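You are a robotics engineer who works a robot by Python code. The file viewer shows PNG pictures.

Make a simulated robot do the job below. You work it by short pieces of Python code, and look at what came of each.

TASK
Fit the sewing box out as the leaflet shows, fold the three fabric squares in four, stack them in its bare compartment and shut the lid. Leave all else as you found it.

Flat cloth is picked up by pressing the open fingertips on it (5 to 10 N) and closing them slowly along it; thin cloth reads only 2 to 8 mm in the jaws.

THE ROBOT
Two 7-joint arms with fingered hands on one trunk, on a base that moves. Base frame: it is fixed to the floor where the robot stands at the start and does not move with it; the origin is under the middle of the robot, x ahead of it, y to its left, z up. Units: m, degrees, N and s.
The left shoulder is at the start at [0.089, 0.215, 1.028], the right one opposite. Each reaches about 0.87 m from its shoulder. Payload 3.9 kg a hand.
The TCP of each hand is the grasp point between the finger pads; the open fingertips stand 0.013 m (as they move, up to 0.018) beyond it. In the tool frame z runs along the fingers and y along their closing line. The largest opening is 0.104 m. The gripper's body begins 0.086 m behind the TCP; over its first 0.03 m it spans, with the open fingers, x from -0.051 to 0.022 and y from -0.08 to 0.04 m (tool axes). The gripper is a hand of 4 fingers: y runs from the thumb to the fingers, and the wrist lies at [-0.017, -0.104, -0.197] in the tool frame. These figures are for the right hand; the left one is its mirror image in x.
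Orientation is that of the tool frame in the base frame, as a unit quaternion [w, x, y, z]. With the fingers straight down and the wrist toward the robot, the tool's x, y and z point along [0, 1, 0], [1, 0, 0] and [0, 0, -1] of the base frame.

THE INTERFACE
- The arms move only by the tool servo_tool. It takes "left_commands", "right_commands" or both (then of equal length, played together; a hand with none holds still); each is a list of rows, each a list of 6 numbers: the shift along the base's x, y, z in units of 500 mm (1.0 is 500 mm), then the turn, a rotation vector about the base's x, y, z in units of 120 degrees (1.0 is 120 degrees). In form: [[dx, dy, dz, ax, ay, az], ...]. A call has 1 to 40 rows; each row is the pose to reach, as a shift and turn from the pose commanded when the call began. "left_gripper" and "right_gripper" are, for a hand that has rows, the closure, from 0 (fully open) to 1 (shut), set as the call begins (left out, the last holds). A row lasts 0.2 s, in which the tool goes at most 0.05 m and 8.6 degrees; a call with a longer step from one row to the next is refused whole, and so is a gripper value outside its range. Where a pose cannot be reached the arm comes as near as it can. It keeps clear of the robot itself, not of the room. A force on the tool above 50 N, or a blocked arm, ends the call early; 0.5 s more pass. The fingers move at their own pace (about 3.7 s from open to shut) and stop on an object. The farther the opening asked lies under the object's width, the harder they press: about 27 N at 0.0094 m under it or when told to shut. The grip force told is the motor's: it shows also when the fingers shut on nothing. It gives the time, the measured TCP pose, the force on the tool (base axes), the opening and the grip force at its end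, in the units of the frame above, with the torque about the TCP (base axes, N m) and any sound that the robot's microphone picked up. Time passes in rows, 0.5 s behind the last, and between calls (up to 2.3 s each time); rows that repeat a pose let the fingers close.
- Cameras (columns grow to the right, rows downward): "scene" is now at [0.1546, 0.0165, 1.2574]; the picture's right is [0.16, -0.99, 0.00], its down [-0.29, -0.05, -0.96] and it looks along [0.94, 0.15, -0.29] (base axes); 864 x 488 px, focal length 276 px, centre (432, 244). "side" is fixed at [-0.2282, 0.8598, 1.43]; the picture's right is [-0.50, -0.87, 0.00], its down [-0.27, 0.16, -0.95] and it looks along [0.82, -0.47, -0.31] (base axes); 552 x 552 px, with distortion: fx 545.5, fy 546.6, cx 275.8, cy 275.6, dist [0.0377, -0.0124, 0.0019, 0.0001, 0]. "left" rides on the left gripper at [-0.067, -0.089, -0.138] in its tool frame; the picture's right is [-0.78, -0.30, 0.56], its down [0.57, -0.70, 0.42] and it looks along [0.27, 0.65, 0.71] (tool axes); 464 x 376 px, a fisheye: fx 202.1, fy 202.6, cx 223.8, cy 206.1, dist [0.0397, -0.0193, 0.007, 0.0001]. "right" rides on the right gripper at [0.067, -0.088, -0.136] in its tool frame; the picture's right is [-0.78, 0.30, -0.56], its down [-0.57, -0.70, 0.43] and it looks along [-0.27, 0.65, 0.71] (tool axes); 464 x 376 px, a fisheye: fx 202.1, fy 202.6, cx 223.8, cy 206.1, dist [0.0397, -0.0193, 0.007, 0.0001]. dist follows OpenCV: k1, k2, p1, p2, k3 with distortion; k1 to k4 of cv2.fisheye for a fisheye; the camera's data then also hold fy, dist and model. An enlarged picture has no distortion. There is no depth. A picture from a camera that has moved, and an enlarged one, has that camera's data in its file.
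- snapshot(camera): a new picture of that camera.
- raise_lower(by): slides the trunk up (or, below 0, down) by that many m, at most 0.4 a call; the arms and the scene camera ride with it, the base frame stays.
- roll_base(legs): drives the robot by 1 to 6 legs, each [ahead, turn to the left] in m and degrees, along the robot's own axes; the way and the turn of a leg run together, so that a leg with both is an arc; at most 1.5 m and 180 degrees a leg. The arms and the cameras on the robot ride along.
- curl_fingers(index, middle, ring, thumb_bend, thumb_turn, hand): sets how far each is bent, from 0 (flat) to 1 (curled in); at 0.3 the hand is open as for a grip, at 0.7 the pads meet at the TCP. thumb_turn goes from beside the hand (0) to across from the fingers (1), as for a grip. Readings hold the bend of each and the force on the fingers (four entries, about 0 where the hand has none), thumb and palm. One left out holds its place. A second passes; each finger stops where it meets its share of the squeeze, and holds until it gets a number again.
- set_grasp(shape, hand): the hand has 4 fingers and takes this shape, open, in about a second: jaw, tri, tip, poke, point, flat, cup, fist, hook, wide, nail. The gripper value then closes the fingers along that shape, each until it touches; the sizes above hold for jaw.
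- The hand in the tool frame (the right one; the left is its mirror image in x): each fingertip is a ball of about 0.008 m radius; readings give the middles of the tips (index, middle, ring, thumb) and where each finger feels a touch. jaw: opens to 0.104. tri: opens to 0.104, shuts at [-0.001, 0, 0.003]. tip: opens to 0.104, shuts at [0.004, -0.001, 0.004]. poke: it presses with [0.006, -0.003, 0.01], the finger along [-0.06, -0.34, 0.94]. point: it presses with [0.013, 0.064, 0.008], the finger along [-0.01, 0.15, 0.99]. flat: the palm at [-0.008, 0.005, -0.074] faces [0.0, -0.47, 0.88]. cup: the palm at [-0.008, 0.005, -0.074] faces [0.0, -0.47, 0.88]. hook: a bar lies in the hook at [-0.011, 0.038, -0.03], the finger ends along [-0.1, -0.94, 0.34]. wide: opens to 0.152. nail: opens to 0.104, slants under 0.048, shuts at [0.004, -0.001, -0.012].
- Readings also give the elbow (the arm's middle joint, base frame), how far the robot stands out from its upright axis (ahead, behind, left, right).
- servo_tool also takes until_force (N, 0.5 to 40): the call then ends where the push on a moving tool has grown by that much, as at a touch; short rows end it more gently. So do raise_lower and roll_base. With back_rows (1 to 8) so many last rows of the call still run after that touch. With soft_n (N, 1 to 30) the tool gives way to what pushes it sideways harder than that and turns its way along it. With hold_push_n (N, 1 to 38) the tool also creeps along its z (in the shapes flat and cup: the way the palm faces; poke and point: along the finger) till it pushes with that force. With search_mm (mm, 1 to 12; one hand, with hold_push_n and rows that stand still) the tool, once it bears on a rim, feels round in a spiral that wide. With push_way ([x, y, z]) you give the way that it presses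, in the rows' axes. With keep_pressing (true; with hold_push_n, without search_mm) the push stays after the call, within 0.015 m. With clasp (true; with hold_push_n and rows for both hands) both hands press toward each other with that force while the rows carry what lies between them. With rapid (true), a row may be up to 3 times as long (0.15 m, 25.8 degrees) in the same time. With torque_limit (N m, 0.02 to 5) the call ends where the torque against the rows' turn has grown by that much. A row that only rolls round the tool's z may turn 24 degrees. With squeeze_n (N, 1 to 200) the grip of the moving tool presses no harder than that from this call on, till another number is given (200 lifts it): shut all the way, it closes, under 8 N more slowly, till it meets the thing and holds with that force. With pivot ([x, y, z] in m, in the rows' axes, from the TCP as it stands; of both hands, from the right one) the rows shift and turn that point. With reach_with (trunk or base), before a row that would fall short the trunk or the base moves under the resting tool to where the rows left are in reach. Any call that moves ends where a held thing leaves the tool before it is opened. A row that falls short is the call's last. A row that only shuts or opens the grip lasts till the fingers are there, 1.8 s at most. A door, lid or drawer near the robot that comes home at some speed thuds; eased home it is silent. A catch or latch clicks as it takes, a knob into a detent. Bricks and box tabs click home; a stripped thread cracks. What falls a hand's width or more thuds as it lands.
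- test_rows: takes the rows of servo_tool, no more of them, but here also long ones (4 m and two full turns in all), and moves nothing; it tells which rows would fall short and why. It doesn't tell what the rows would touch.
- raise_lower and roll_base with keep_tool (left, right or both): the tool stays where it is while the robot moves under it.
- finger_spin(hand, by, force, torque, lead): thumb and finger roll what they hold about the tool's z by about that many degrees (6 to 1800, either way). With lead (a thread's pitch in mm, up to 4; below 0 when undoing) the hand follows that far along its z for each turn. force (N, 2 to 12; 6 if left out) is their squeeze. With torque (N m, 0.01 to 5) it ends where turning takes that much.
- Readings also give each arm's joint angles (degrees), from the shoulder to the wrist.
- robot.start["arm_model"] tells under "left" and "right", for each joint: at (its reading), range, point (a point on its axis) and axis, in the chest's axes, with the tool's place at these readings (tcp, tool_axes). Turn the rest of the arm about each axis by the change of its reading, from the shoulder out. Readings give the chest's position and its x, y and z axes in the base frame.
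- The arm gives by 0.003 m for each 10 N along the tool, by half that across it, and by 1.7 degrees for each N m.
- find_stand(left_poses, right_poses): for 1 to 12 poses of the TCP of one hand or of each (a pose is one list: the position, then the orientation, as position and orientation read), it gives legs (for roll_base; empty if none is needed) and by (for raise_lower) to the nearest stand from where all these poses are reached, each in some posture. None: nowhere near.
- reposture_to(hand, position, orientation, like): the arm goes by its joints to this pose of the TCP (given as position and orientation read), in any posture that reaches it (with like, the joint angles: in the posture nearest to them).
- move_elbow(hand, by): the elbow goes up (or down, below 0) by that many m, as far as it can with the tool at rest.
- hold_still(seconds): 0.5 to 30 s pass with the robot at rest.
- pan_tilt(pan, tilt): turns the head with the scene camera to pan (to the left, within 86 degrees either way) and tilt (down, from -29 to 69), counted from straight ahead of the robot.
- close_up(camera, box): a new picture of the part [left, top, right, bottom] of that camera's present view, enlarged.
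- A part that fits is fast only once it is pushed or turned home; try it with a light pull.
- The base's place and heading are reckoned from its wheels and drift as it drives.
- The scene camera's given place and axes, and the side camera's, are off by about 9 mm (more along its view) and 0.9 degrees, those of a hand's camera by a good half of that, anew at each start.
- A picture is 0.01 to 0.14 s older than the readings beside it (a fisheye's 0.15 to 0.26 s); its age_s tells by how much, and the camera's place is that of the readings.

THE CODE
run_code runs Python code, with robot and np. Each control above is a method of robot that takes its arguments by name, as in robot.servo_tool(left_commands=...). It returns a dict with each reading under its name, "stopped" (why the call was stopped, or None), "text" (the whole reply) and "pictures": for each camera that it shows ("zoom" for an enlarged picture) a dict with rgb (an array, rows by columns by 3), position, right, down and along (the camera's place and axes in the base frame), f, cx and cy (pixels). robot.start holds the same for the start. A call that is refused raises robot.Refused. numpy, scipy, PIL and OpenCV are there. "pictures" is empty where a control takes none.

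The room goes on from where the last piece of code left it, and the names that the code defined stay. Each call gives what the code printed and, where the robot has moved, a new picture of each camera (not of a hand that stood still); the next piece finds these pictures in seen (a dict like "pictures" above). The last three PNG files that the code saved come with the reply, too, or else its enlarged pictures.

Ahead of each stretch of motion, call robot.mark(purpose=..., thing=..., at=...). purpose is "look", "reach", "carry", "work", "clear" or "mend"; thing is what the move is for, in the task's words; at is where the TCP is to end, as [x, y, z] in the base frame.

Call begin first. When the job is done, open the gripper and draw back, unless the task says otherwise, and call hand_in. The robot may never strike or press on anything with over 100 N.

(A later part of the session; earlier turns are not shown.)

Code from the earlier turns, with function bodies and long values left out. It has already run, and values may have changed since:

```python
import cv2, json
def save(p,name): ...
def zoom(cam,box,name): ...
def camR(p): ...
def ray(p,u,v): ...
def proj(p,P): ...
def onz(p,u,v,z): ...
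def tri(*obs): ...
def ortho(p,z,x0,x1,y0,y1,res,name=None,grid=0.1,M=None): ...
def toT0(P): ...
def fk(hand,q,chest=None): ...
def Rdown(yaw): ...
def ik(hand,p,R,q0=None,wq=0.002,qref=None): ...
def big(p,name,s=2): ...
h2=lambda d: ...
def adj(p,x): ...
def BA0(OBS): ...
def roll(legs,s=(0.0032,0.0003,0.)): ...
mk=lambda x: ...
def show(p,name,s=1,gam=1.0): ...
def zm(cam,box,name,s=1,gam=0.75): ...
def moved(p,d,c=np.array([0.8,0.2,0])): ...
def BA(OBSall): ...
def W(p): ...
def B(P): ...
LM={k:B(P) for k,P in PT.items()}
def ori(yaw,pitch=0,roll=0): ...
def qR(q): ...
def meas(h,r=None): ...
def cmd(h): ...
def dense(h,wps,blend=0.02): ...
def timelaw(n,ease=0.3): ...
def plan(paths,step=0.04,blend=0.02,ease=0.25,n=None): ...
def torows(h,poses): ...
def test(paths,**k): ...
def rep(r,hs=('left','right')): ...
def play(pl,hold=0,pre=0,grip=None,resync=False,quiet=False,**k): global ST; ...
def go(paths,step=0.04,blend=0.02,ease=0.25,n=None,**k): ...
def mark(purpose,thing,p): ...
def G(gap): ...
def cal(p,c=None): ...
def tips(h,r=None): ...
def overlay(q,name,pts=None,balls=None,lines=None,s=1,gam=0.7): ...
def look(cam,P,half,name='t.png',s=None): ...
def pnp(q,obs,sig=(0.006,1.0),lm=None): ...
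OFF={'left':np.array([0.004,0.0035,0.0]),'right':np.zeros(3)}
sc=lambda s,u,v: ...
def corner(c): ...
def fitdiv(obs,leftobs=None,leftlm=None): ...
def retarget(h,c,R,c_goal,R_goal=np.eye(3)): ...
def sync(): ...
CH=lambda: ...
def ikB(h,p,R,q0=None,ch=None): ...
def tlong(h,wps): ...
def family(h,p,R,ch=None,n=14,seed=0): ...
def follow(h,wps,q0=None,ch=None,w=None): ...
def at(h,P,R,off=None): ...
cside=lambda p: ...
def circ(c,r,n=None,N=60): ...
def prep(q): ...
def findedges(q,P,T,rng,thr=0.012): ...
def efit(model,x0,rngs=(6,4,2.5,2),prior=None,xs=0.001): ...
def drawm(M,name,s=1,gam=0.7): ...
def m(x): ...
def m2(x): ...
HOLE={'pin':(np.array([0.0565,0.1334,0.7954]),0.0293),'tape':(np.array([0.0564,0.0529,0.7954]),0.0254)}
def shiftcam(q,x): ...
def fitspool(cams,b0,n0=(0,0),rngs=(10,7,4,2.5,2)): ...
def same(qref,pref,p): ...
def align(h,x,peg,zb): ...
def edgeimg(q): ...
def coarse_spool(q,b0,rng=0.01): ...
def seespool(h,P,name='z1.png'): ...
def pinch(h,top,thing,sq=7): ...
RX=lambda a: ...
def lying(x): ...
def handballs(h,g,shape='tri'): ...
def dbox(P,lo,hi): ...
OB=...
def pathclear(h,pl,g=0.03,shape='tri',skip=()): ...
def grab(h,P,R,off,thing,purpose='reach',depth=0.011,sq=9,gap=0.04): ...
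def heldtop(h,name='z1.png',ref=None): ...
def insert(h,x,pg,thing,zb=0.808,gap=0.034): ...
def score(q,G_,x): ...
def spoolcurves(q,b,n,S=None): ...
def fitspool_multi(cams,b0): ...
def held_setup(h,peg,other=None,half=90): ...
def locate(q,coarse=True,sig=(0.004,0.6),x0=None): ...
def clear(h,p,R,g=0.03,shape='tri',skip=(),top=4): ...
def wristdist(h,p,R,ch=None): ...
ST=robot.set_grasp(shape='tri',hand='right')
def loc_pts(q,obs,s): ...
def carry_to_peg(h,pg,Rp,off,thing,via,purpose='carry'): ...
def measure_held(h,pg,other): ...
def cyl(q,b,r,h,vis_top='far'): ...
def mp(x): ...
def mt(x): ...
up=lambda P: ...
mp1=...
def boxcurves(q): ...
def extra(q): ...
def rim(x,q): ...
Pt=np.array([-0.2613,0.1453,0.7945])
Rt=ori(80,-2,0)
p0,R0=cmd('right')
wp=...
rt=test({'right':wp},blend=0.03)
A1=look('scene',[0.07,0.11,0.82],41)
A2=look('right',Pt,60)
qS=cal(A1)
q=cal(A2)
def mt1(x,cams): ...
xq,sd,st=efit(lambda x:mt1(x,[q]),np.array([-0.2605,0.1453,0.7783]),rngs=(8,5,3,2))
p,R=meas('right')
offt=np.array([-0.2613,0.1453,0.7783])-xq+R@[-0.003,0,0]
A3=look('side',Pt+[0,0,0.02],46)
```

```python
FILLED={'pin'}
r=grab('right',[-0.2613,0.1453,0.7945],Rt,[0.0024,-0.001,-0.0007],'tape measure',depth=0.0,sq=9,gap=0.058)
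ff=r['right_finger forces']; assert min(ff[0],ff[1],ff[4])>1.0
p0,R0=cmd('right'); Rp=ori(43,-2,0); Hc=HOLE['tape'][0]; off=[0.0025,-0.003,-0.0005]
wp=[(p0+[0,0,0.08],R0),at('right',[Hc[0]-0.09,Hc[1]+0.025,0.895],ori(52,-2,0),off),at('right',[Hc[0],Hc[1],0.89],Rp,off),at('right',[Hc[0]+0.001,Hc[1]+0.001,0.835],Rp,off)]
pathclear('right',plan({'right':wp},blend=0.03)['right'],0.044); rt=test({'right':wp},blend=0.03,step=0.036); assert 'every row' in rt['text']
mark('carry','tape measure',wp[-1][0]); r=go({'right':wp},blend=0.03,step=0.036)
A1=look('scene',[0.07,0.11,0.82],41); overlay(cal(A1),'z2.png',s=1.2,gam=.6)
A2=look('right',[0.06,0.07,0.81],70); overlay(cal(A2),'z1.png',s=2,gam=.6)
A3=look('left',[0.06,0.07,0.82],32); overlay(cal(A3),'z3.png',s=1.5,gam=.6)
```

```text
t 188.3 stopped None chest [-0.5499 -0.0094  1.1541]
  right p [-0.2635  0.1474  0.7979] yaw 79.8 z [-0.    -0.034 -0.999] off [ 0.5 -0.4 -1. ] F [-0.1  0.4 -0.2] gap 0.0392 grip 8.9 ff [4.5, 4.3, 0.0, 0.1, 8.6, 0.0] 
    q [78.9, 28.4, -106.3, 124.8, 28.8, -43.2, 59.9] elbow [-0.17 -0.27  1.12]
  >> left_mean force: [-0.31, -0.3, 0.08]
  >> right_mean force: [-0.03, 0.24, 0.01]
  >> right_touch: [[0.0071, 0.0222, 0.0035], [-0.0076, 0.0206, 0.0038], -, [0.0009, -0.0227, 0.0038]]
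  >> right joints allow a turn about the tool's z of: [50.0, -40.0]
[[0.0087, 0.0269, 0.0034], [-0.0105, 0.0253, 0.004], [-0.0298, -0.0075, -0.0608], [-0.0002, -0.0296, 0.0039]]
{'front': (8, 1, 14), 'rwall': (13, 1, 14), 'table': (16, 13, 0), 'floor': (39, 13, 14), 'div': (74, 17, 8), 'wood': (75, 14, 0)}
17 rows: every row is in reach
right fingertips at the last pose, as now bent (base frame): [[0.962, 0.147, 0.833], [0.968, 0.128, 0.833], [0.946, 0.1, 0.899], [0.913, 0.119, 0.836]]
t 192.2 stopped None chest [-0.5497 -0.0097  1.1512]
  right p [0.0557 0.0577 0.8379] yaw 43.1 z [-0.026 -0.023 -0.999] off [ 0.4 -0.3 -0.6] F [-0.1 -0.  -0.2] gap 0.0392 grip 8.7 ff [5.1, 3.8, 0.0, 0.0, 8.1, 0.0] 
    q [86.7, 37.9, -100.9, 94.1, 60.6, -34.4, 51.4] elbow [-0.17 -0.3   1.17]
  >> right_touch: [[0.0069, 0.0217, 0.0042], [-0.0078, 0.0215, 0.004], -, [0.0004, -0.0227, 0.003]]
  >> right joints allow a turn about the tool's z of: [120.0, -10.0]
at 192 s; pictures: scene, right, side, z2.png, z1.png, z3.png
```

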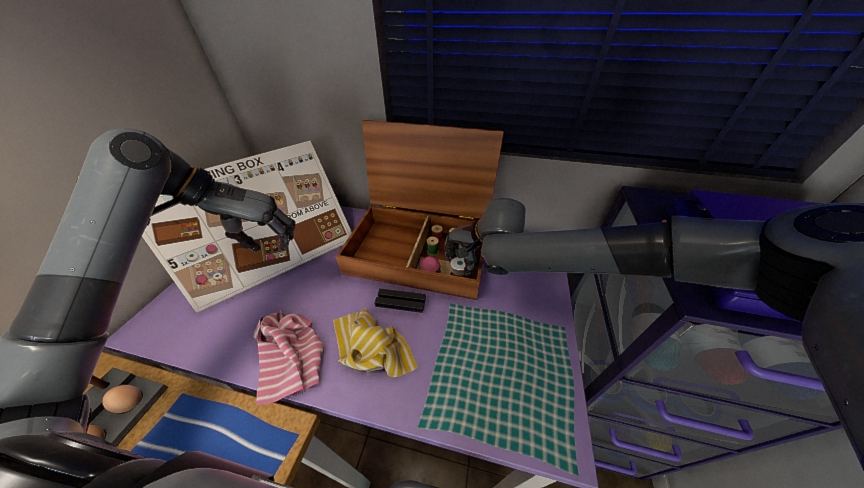

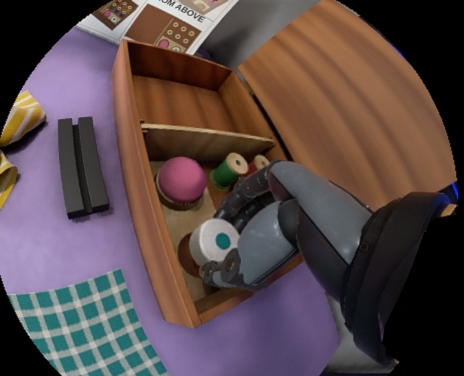

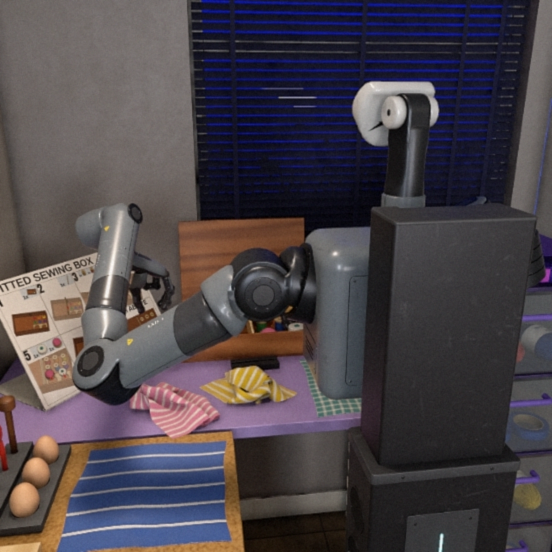

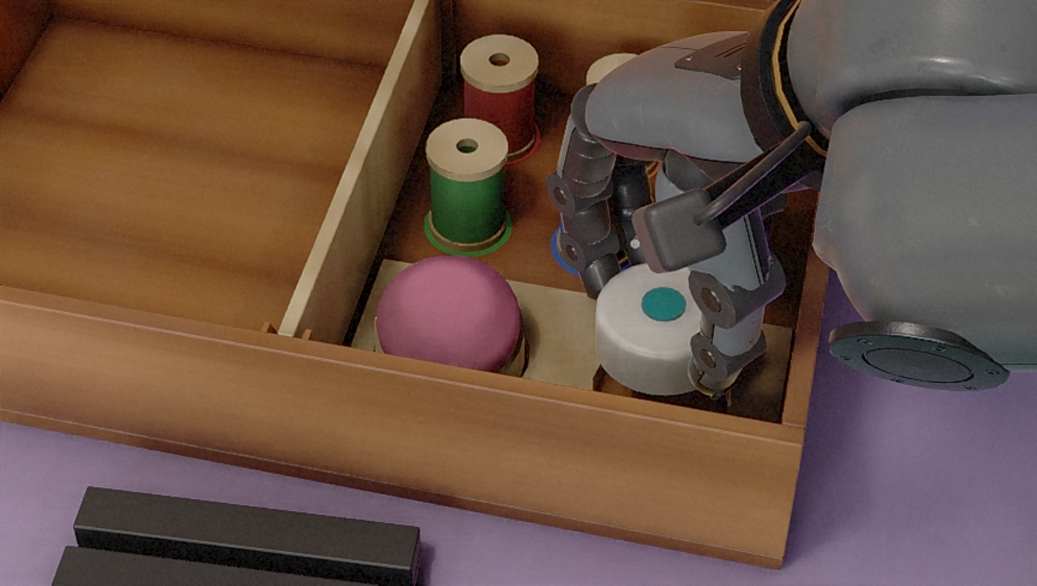

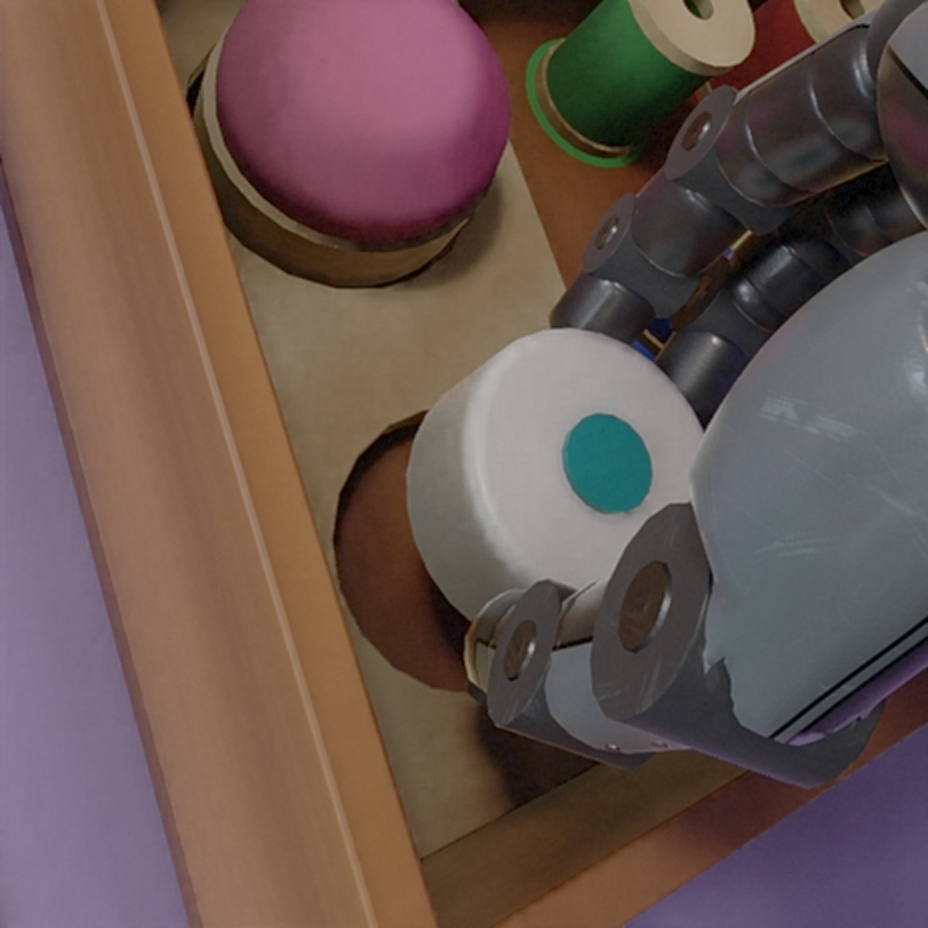

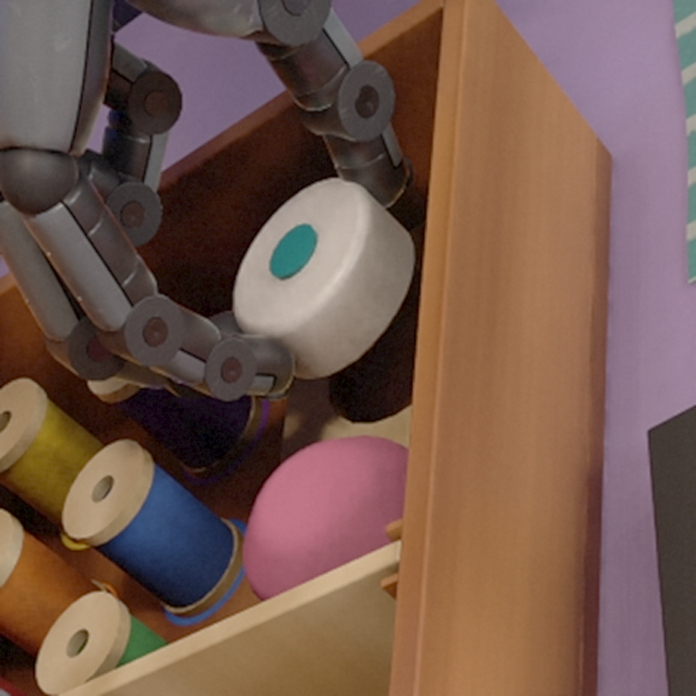

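```python
FILLED=set()
AW=look('right',[0.08,0.11,0.82],95); qW=locate(cal(AW),x0=[0.0005,-0.001,0]); qR2=same(qW,AW,A2)
qL2=locate(cal(A3),x0=[0.001,-0.0016,-0.006]); qS=locate(cal(A1),sig=(0.001,0.1))
bt,e=tri((qR2,*sc(2,607,463)),(qS,*sc(1.2,663,304)),(qL2,*sc(1.5,293,251))); print('button',bt,e)
xq,sd,st=efit(lambda x:mt1(x,[qR2,qS,qL2]),np.r_[bt-[0,0,0.0219],0.001,0.001],rngs=(8,5,3,2),prior=lambda x:x[3:]/0.03); print(xq[:3],np.degrees(xq[3:]),sd*1000,st,'to hole',(xq[:3]-Hc)*1000)
for i,q in enumerate([qR2,qS,qL2]): drawm(mt1(xq,[q])+boxcurves(q),f'z{i+1}.png',2 if i!=1 else 1.2,gam=.6)
```

```text
cam shift [-1.2  7.8 -1.2] [-2.23 -0.52 -0.39] (431, 0.3, 0.89)
cam shift [-2.3  8.5  6.6] [ 1.   -0.45  0.41] (267, 0.48, 0.82)
cam shift [ -6.1   2.6 -13.1] [ 0.01 -0.93 -0.15] (425, 0.48, 0.86)
button [0.0625 0.0566 0.8387] [0.0022 0.0044 0.0066]
[0.0633 0.0567 0.815 ] [-5.4565 -0.2705] [0.1534 0.1235 0.0969 5.9118 5.9001] (182, 0.4, 0.85) to hole [ 6.9378  3.8265 19.5646]
at 192 s; pictures: z1.png, z2.png, z3.png
```

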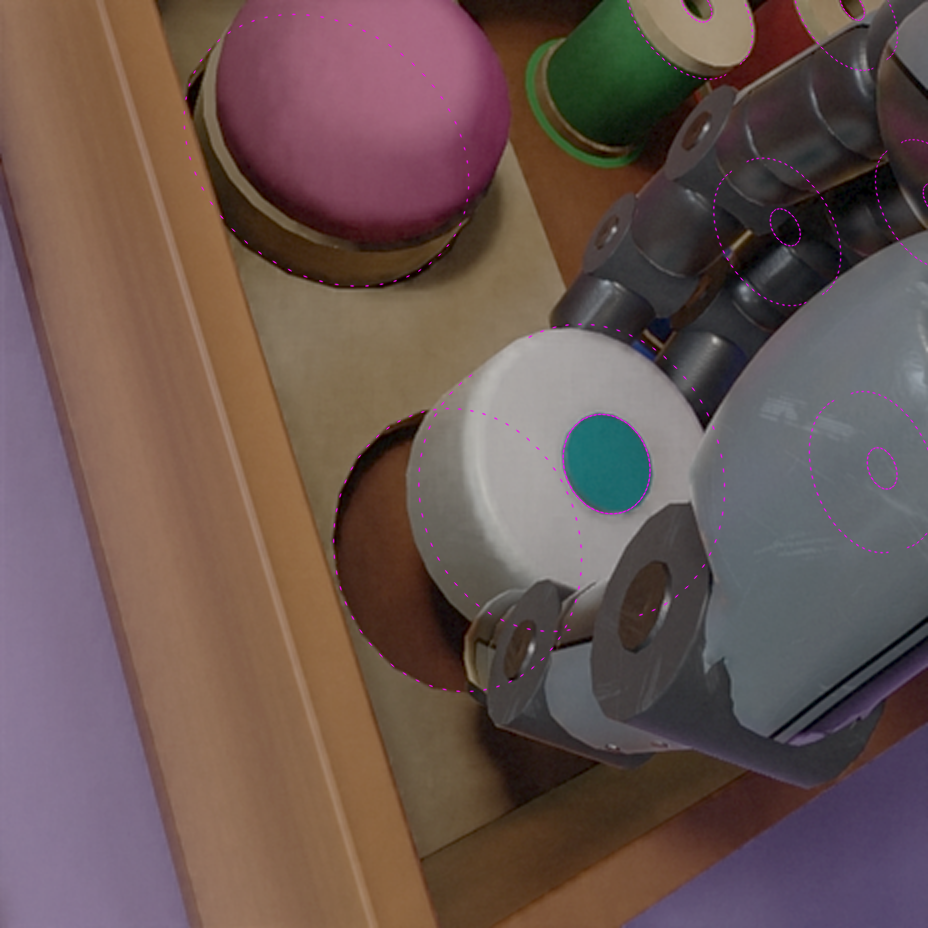

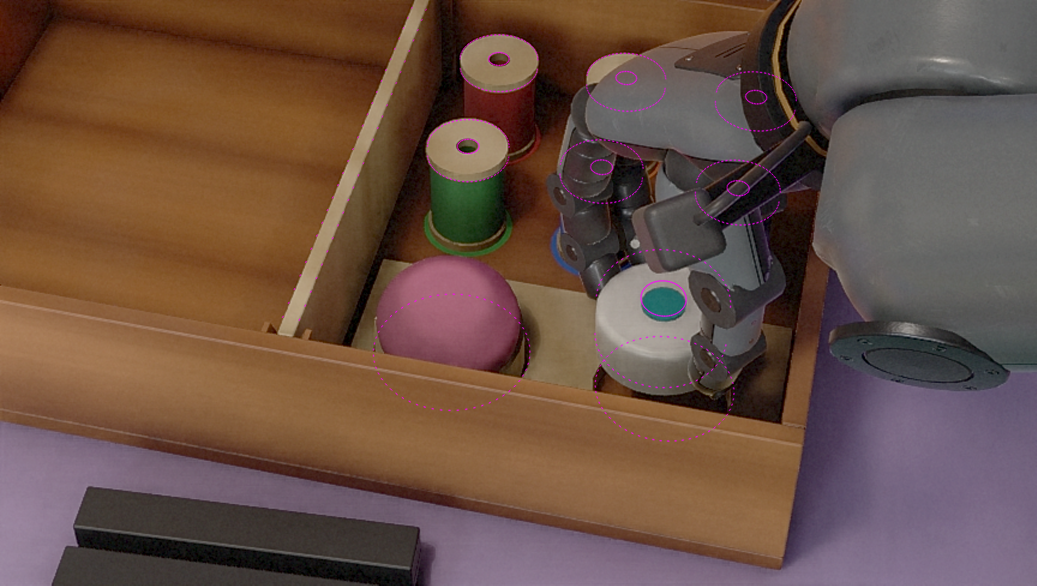

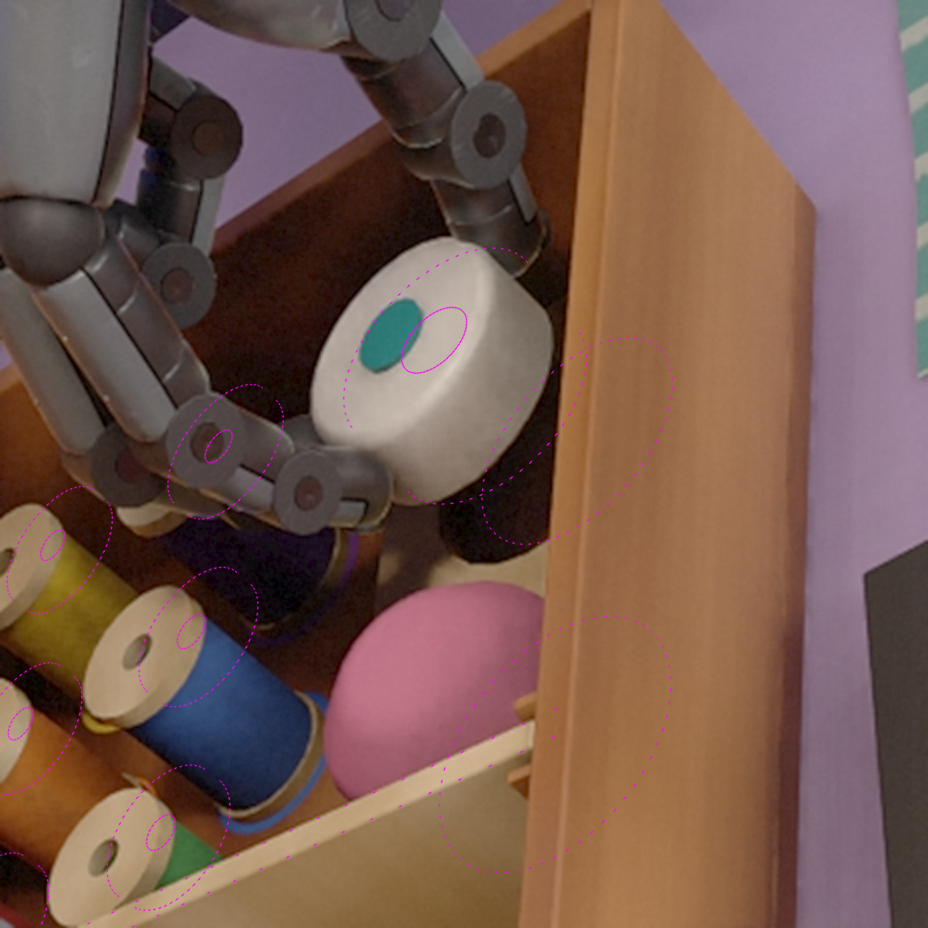

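```python
rep(ST)
print(OB)
```

```text
t 192.2 stopped None chest [-0.5497 -0.0097  1.1512]
  left p [-0.1095  0.4197  0.9808] yaw -62.3 z [ 0.074  0.041 -0.996] off [ 0.5 -0.2 -0.3] F [-0.4 -0.5  0.1] gap 0.0354 grip 0.1 ff [0.1, 0.0, 0.1, 0.0, 0.1, 0.0] 
    q [0.5, 55.9, 29.7, 114.8, 92.9, -100.3, -45.7] elbow [-0.46  0.46  1.  ]
  right p [0.0557 0.0577 0.8379] yaw 43.1 z [-0.026 -0.023 -0.999] off [ 0.4 -0.3 -0.6] F [-0.1 -0.  -0.2] gap 0.0392 grip 8.7 ff [5.1, 3.8, 0.0, 0.0, 8.1, 0.0] 
    q [86.7, 37.9, -100.9, 94.1, 60.6, -34.4, 51.4] elbow [-0.17 -0.3   1.17]
  >> right_touch: [[0.0069, 0.0217, 0.0042], [-0.0078, 0.0215, 0.004], -, [0.0004, -0.0227, 0.003]]
  >> right joints allow a turn about the tool's z of: [120.0, -10.0]
{'table': ([-0.315, -0.23, 0.7], [0.29, 0.77, 0.7787]), 'floor': ([0, 0, 0.77], [0.23, 0.37, 0.7865]), 'front': ([0, 0, 0.77], [0.008, 0.37, 0.848]), 'back': ([0.222, 0, 0.77], [0.23, 0.37, 0.848]), 'rwall': ([0, 0, 0.77], [0.23, 0.008, 0.848]), 'lwall': ([0, 0.362, 0.77], [0.23, 0.37, 0.848]), 'div': ([0, 0.177, 0.77], [0.23, 0.183, 0.846]), 'holder': ([-0.072, 0.132, 0.77], [-0.024, 0.232, 0.795]), 'wall': ([0.297, -1, 0], [0.5, 1, 2]), 'drawers': ([-0.11, -1, 0], [0.3, -0.32, 0.98]), 'wood': ([-1.5, 0.245, 0.7], [-0.325, 0.8, 0.785])}
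at 192 s; pictures: none, as the robot has not moved
```

```python
T0=np.array([0.0574,0.0539,0.818])
C1=look('scene',T0,34); C2=look('right',T0+[0,0,0],80); C3=look('left',T0,40)
q1,q2,q3=cal(C1),cal(C2),cal(C3)
for q,n in((q1,'c1.png'),(q2,'c2.png'),(q3,'c3.png')):
    L=[np.vstack([circ(Hc,0.0254)[0]]),circ(HOLE['pin'][0],0.0293)[0],circ(T0,0.0238)[0],circ(T0+[0,0,0.0214],0.0238)[0]]
    overlay(q,n,lines=L,s=1.5 if q is q1 else 2,gam=0.6)
print(q2['rgb'].shape,q1['rgb'].shape,q3['rgb'].shape)
```

```text
(464, 464, 3) (488, 864, 3) (464, 464, 3)
at 192 s; pictures: c1.png, c2.png, c3.png
```

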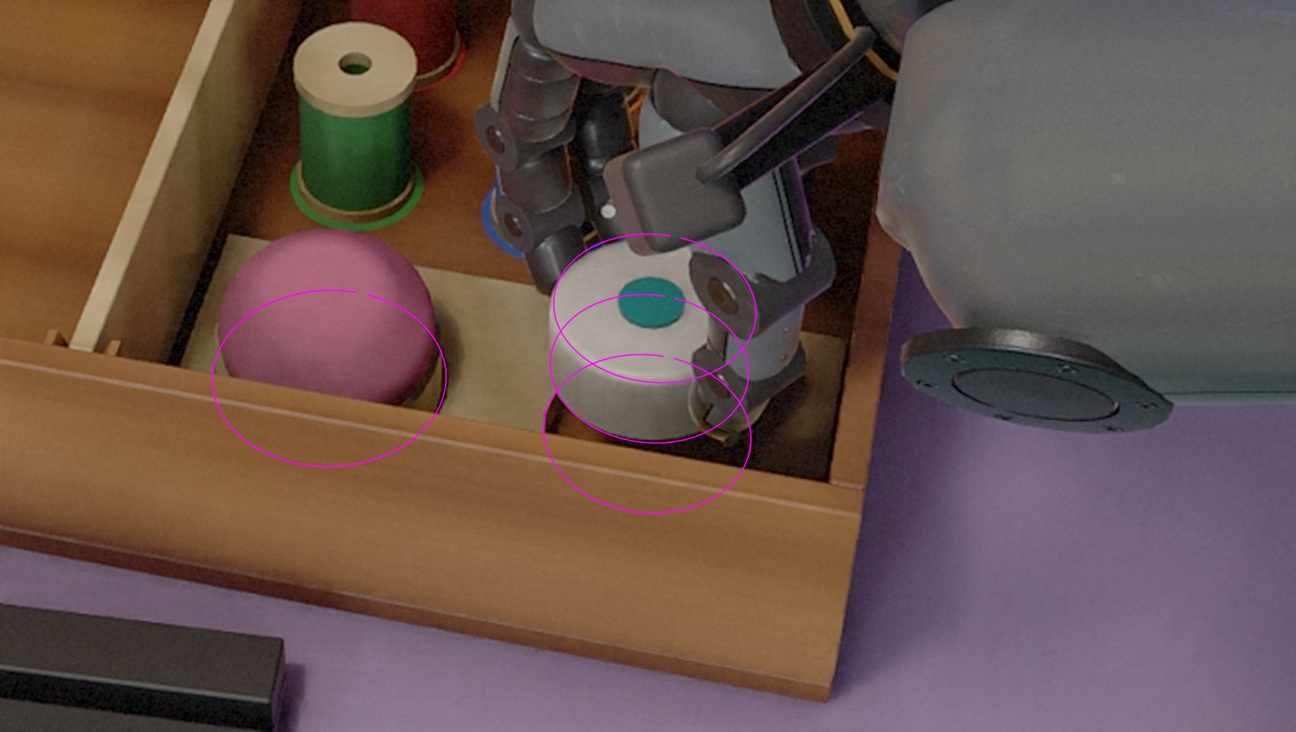

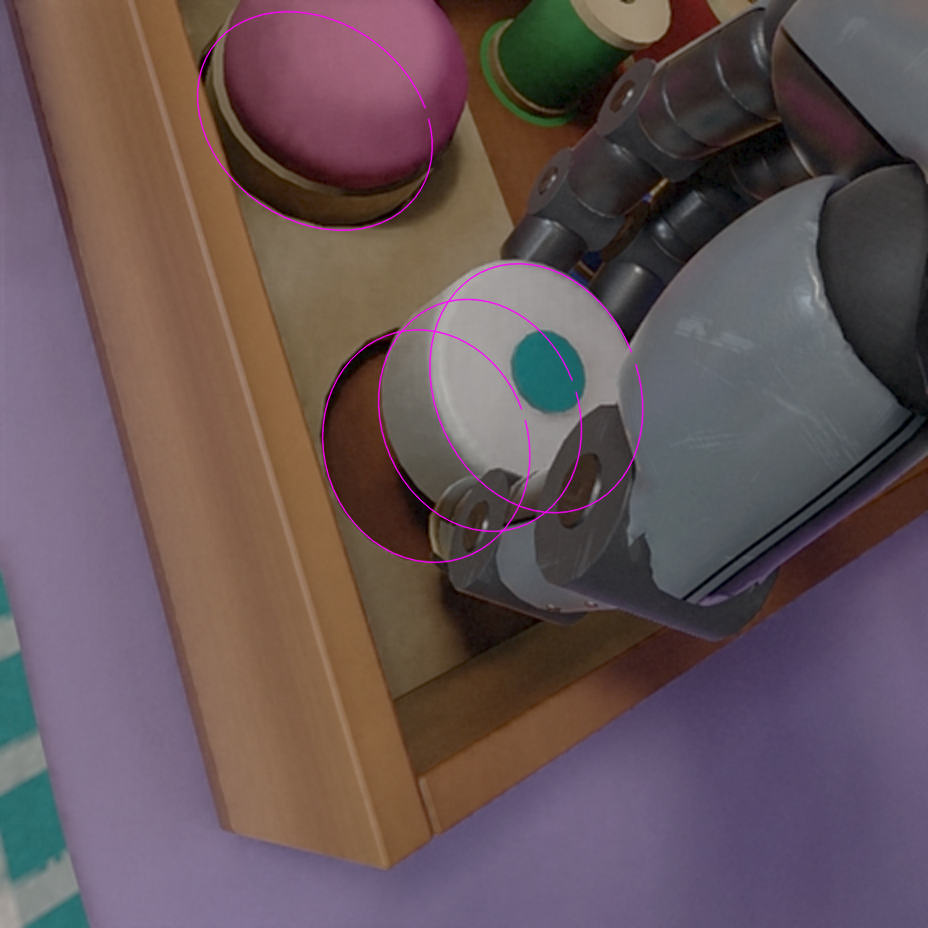

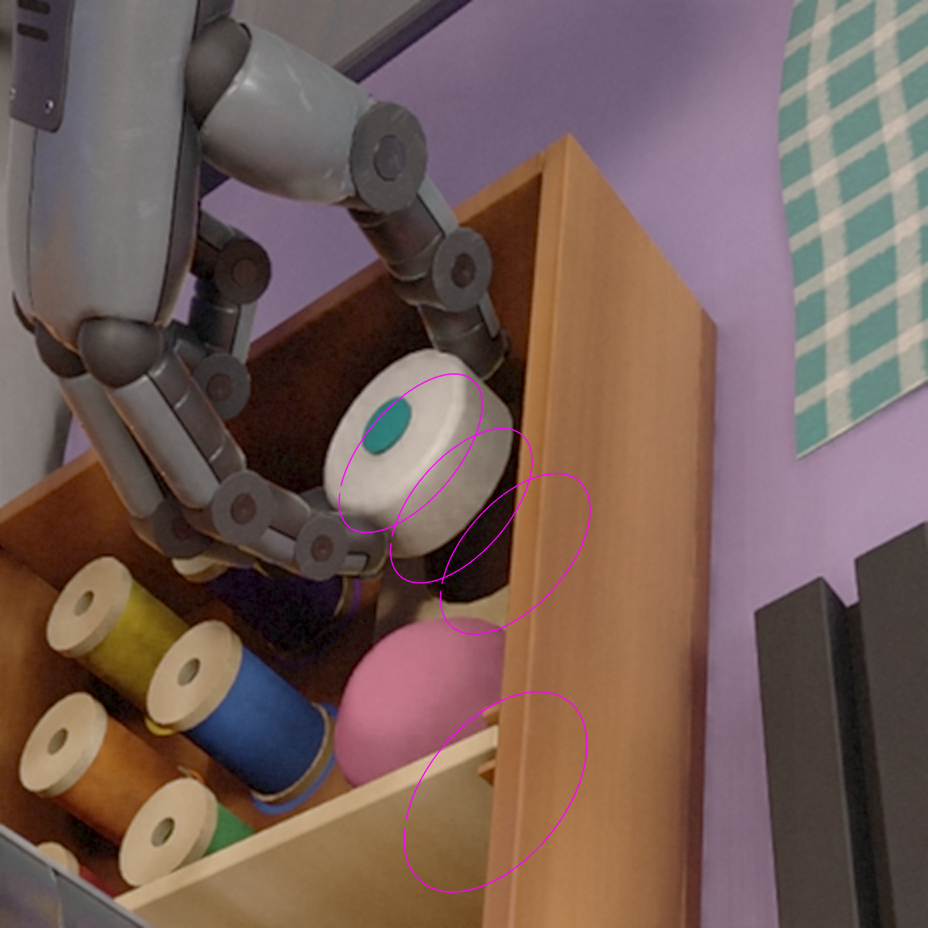

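```python
def shiftq(q,d):
    q=dict(q); q['position']=q['position']+np.array(d); return q
def holem(q,d):
    out=[]
    qq=shiftq(q,d)
    for k in('tape',):
        P,rad,T=circ(HOLE[k][0],HOLE[k][1]); uv=proj(qq,P)*2
        out.append((qq,P,T,(uv[:,0]<390)&(uv[:,1]<520)))
    return out
# button centres
def blob(q,c,thr=25):
    im=q['rgb'].astype(float); m=((im[...,1]-im[...,0])>thr)&((im[...,2]-im[...,0])>thr*0.8)
    n,lab,st,ce=cv2.connectedComponentsWithStats(m.astype(np.uint8)); i=1+np.argmin([np.linalg.norm(ce[j]-c) if st[j,4]>100 else 1e9 for j in range(1,n)]); return ce[i],st[i]
b1=blob(q1,np.array([651,302])/1.5);b2=blob(q2,np.array([548,371])/2);print(b1,b2)
print(tri((q1,*b1[0]),(q2,*b2[0])))
x,sd,inf=efit(lambda x:mt1(x,[q1,q2]),np.r_[T0,0,0],rngs=(4,3,2),prior=lambda y:np.r_[y[3:]/0.02],xs=[.001]*3+[.02]*2)
print(x,sd,inf,(x[:3]-Hc)*1000)
drawm(mt1(x,[q1]),'c1.png',s=2,gam=.6);drawm(mt1(x,[q2]),'c2.png',s=2,gam=.6)
for q in (q1,q2):
    xx,sd,inf=efit(lambda y:mt1(np.r_[y,x[2:]],[q]),x[:2],rngs=(4,3,2)); print((xx-Hc[:2])*1000,sd,inf)
d,sd,inf=efit(lambda d:holem(q2,np.r_[d,0]),[0,0],rngs=(3,2)); print('right cam shift',d*1000,sd*1000,inf)
```

```text
(array([433.6769, 201.0245]), array([ 412,  185,   44,   33, 1145], dtype=int32)) (array([273.7343, 185.4022]), array([ 256,  166,   36,   40, 1114], dtype=int32))
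(array([0.0635, 0.0556, 0.8341]), array([0.0002, 0.0002]))
[ 0.0576  0.0545  0.8187 -0.0119  0.008 ] [0.0003 0.0001 0.0003 0.0061 0.0051] (173, 0.35, 0.87) [ 1.171   1.5722 23.3306]
[1.0523 1.5328] [0.0001 0.    ] (99, 0.34, 0.92)
[2.3725 2.1373] [0.0001 0.0001] (80, 0.34, 0.93)
right cam shift [ 0.1927 -0.5285] [0.097  0.1252] (19, 0.12, 1.0)
at 192 s; pictures: c1.png, c2.png
```

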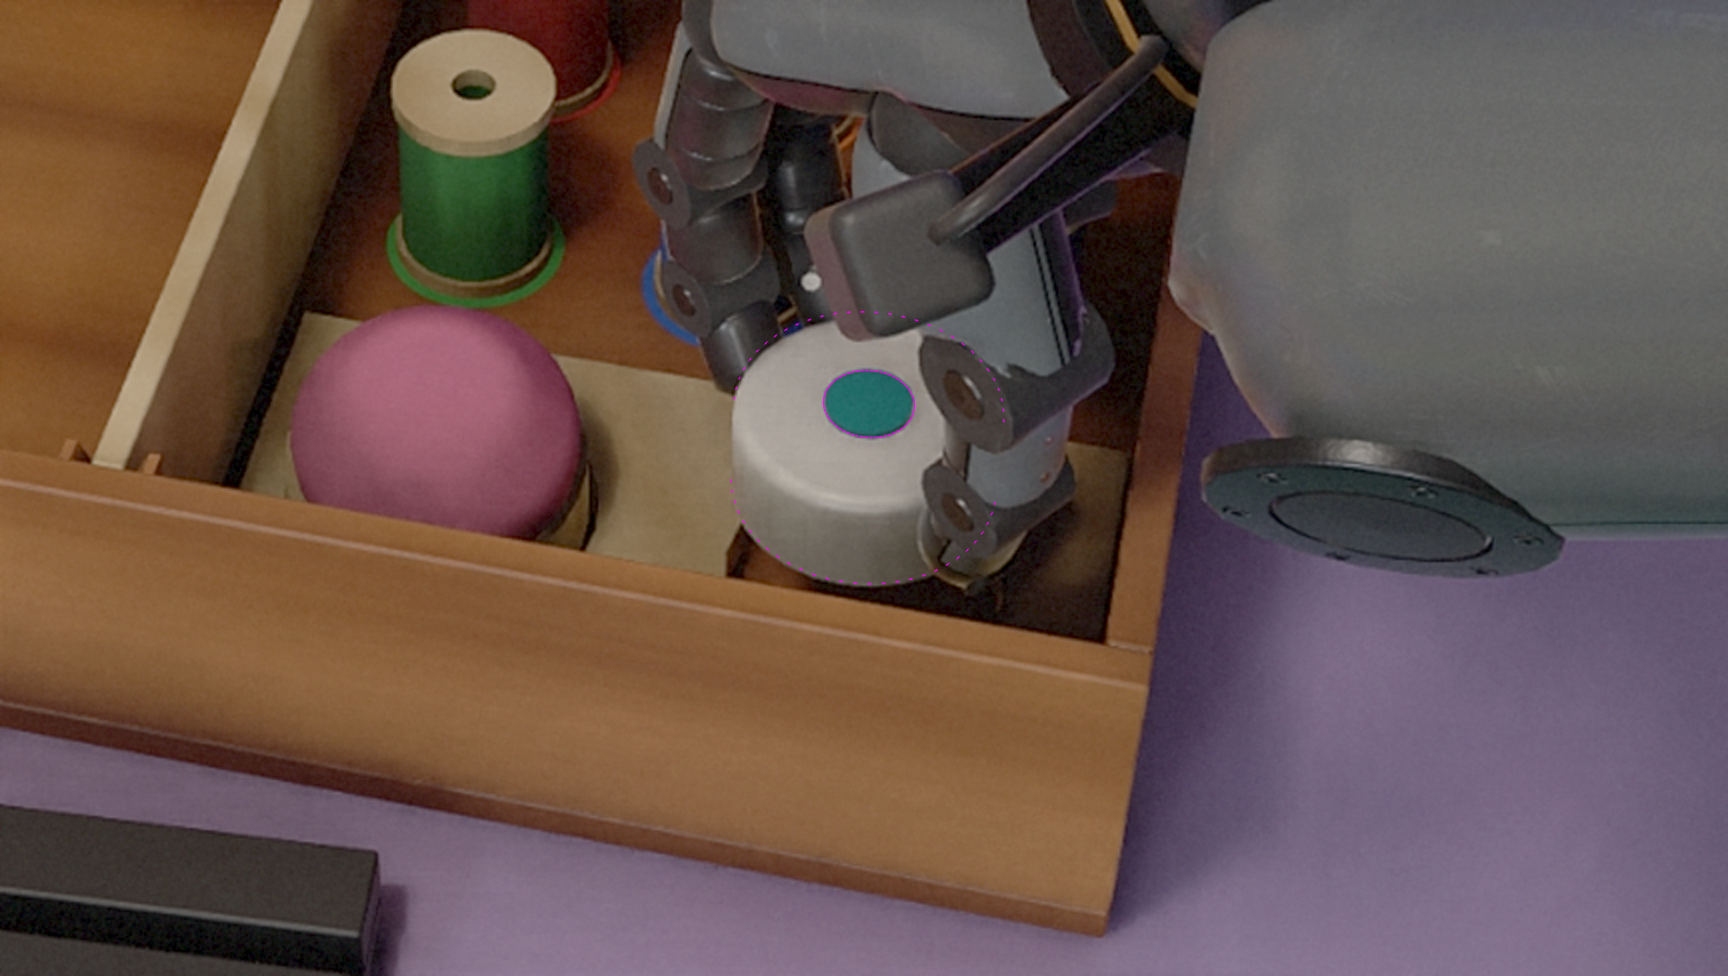

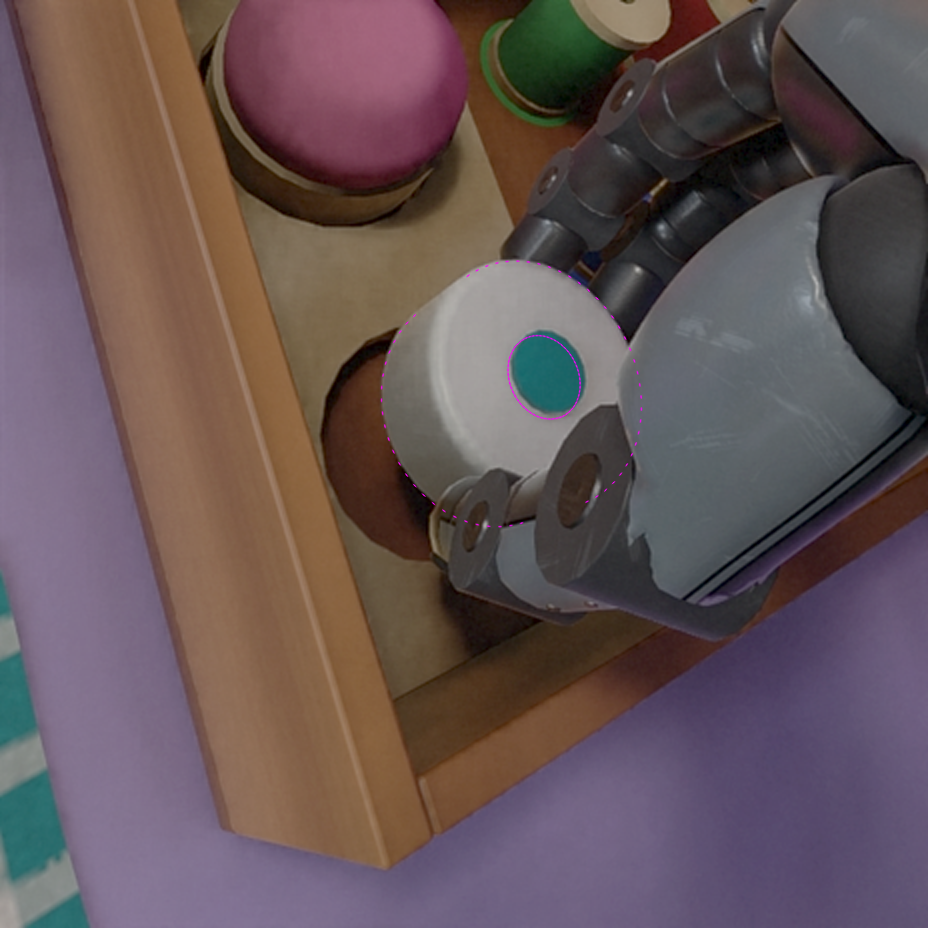

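```python
p,R=cmd('right'); print(p)
t=p+[-0.002,-0.0015,0]
mark('carry','tape measure',[t[0],t[1],0.811])
poses=[(np.array([t[0],t[1],z]),R) for z in (0.833,0.828,0.823,0.8195,0.817,0.815,0.8135,0.812,0.811,0.810)]
r=play({'right':poses},until_force=2.0)
print(tips('right'))
C1=look('scene',Hc+[0,0,.01],34); C2=look('right',Hc+[0,0,.01],70)
pm=meas('right')[0]; T1=np.array([Hc[0],Hc[1],pm[2]-0.0194])
for q,n in((cal(C1),'c1.png'),(cal(C2),'c2.png')):
    overlay(q,n,lines=[circ(Hc,0.0254)[0],circ(T1+[0,0,0.0204],0.0238)[0]],s=1.5 if n=='c1.png' else 2,gam=0.6)
```

```text
[0.0554 0.058  0.8385]
  resync right was off [ 0.0004 -0.0005  0.0024]
t 194.6 stopped stopped in row 9 (right hand): the force on the tool changed by as much as was asked; the commanded pose now lies on the row's line, as far along as the tool got chest [-0.5501 -0.0097  1.1536]
  right p [0.0538 0.0561 0.8124] yaw 43.0 z [-0.024 -0.023 -0.999] off [0. 0. 0.] F [ 0.3 -0.2  1.2] gap 0.0392 grip 9.4 ff [6.1, 3.9, 0.0, 0.0, 8.2, 0.0] 
    q [84.0, 36.4, -102.3, 92.1, 56.5, -32.5, 53.6] elbow [-0.17 -0.3   1.16]
  >> right_touch: [[0.0075, 0.023, 0.0059], [-0.0077, 0.0208, 0.0039], -, [0.0003, -0.023, 0.0038]]
  >> right joints allow a turn about the tool's z of: [120.0, -10.0]
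  >> stopped in row 9 (right hand): the force on the tool changed by as much as was asked; the commanded pose now lies on the row's line, as far along as the tool got
[[0.0675 0.0807 0.8081]
 [0.08   0.0656 0.8092]
 [0.0725 0.0319 0.8761]
 [0.0322 0.0356 0.8095]]
at 195 s; pictures: scene, right, side, c1.png, c2.png
```

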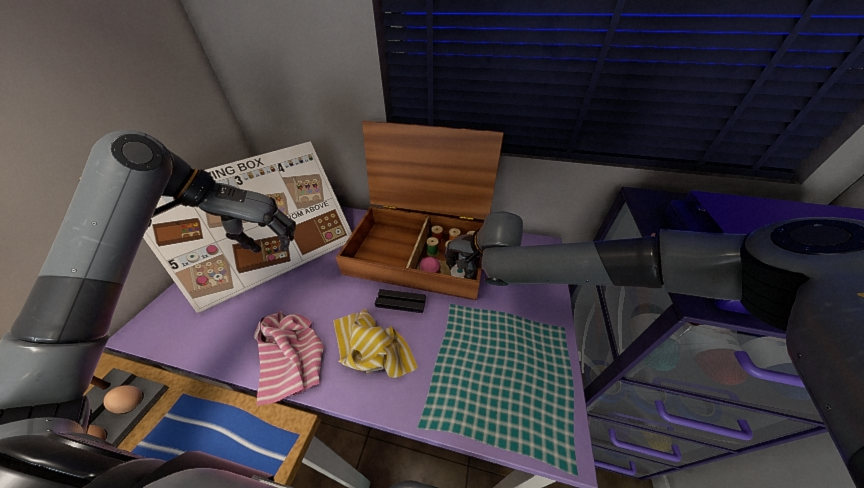

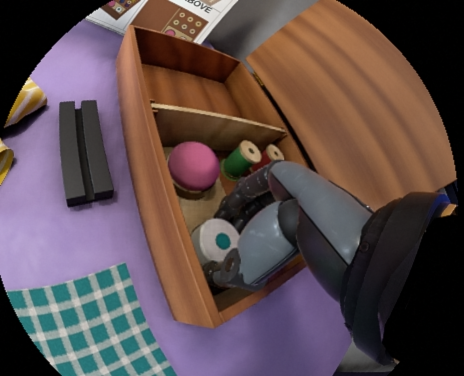

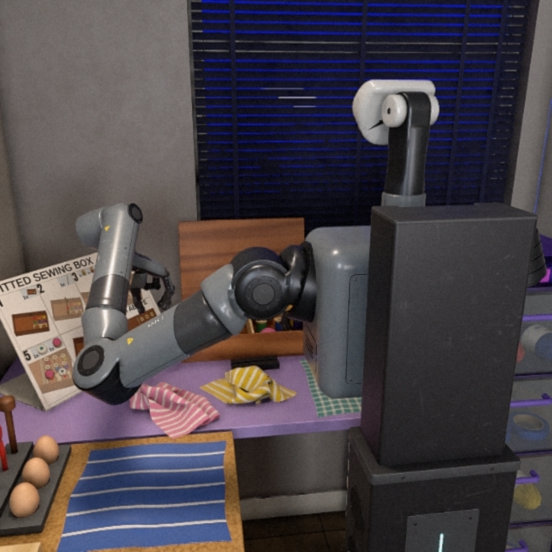

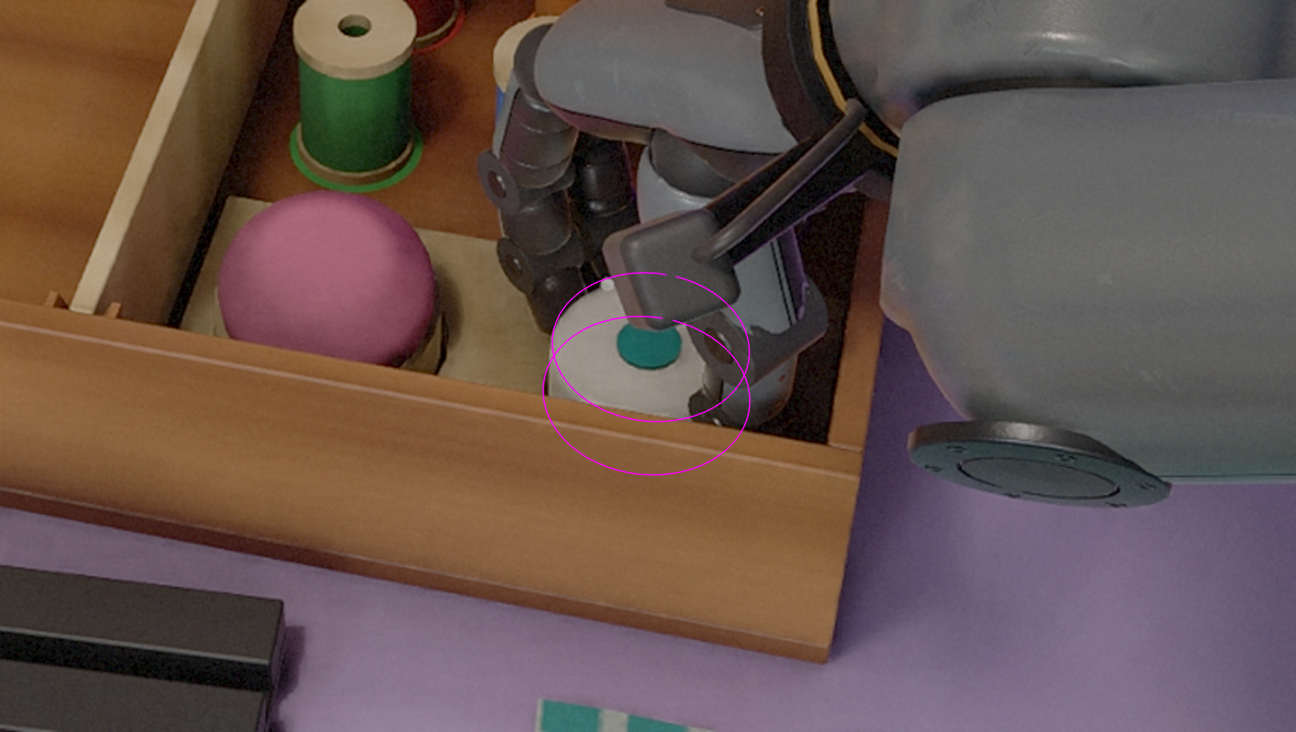

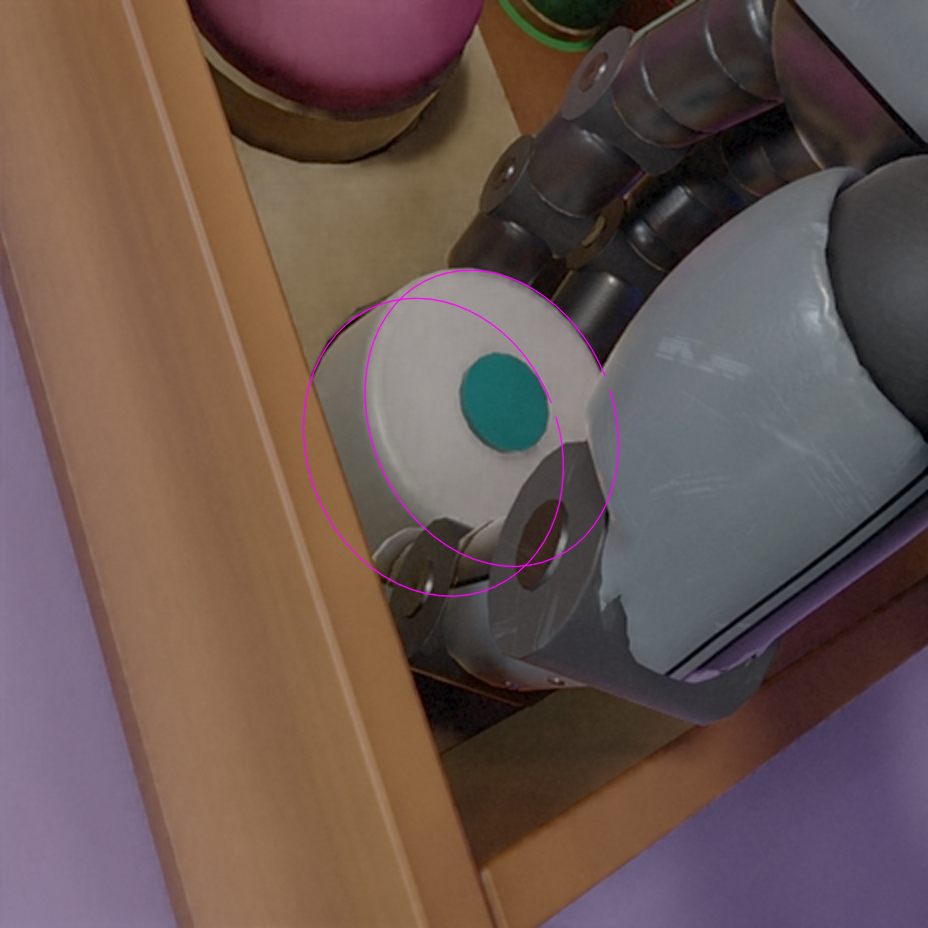

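```python
p,R=cmd('right')
for g in (0.039,0.048,0.052): print(g,clear('right',p+OFF['right'],R,g))
mark('clear','tape measure',p+[0,0,0.07])
r=play({'right':[(p+[0,0,0.0005],R)]*2},grip={'right':G(0.051)})
C1=look('scene',Hc+[0,0,.01],34); C2=look('right',Hc+[0,0,.01],70)
T1=np.array([Hc[0],Hc[1],0.7853])
for q,n in((cal(C1),'c1.png'),(cal(C2),'c2.png')):
    overlay(q,n,lines=[circ(Hc,0.0254)[0],circ(T1+[0,0,0.0204],0.0238)[0]],s=1.5 if n=='c1.png' else 2,gam=0.6)
```

```text
0.039 {'rwall': (2, 2), 'front': (3, 2), 'floor': (13, 13), 'table': (21, 13)}
0.048 {'rwall': (-1, 2), 'front': (0, 2), 'floor': (13, 13), 'table': (21, 13)}
0.052 {'rwall': (-3, 2), 'front': (-2, 2), 'floor': (13, 13), 'table': (21, 13)}
t 195.9 stopped None chest [-0.55   -0.0096  1.1536]
  right p [0.0536 0.0562 0.8132] yaw 43.0 z [-0.026 -0.023 -0.999] off [-0.2  0.1  0.3] F [-0.3  0.1  0.4] gap 0.0506 grip 0.0 ff [0.0, 0.0, 0.0, 0.1, 0.1, 0.0] 
    q [84.1, 36.4, -102.2, 92.1, 56.8, -32.6, 53.4] elbow [-0.17 -0.3   1.16]
  >> right joints allow a turn about the tool's z of: [120.0, -10.0]
at 196 s; pictures: scene, right, side, c1.png, c2.png
```

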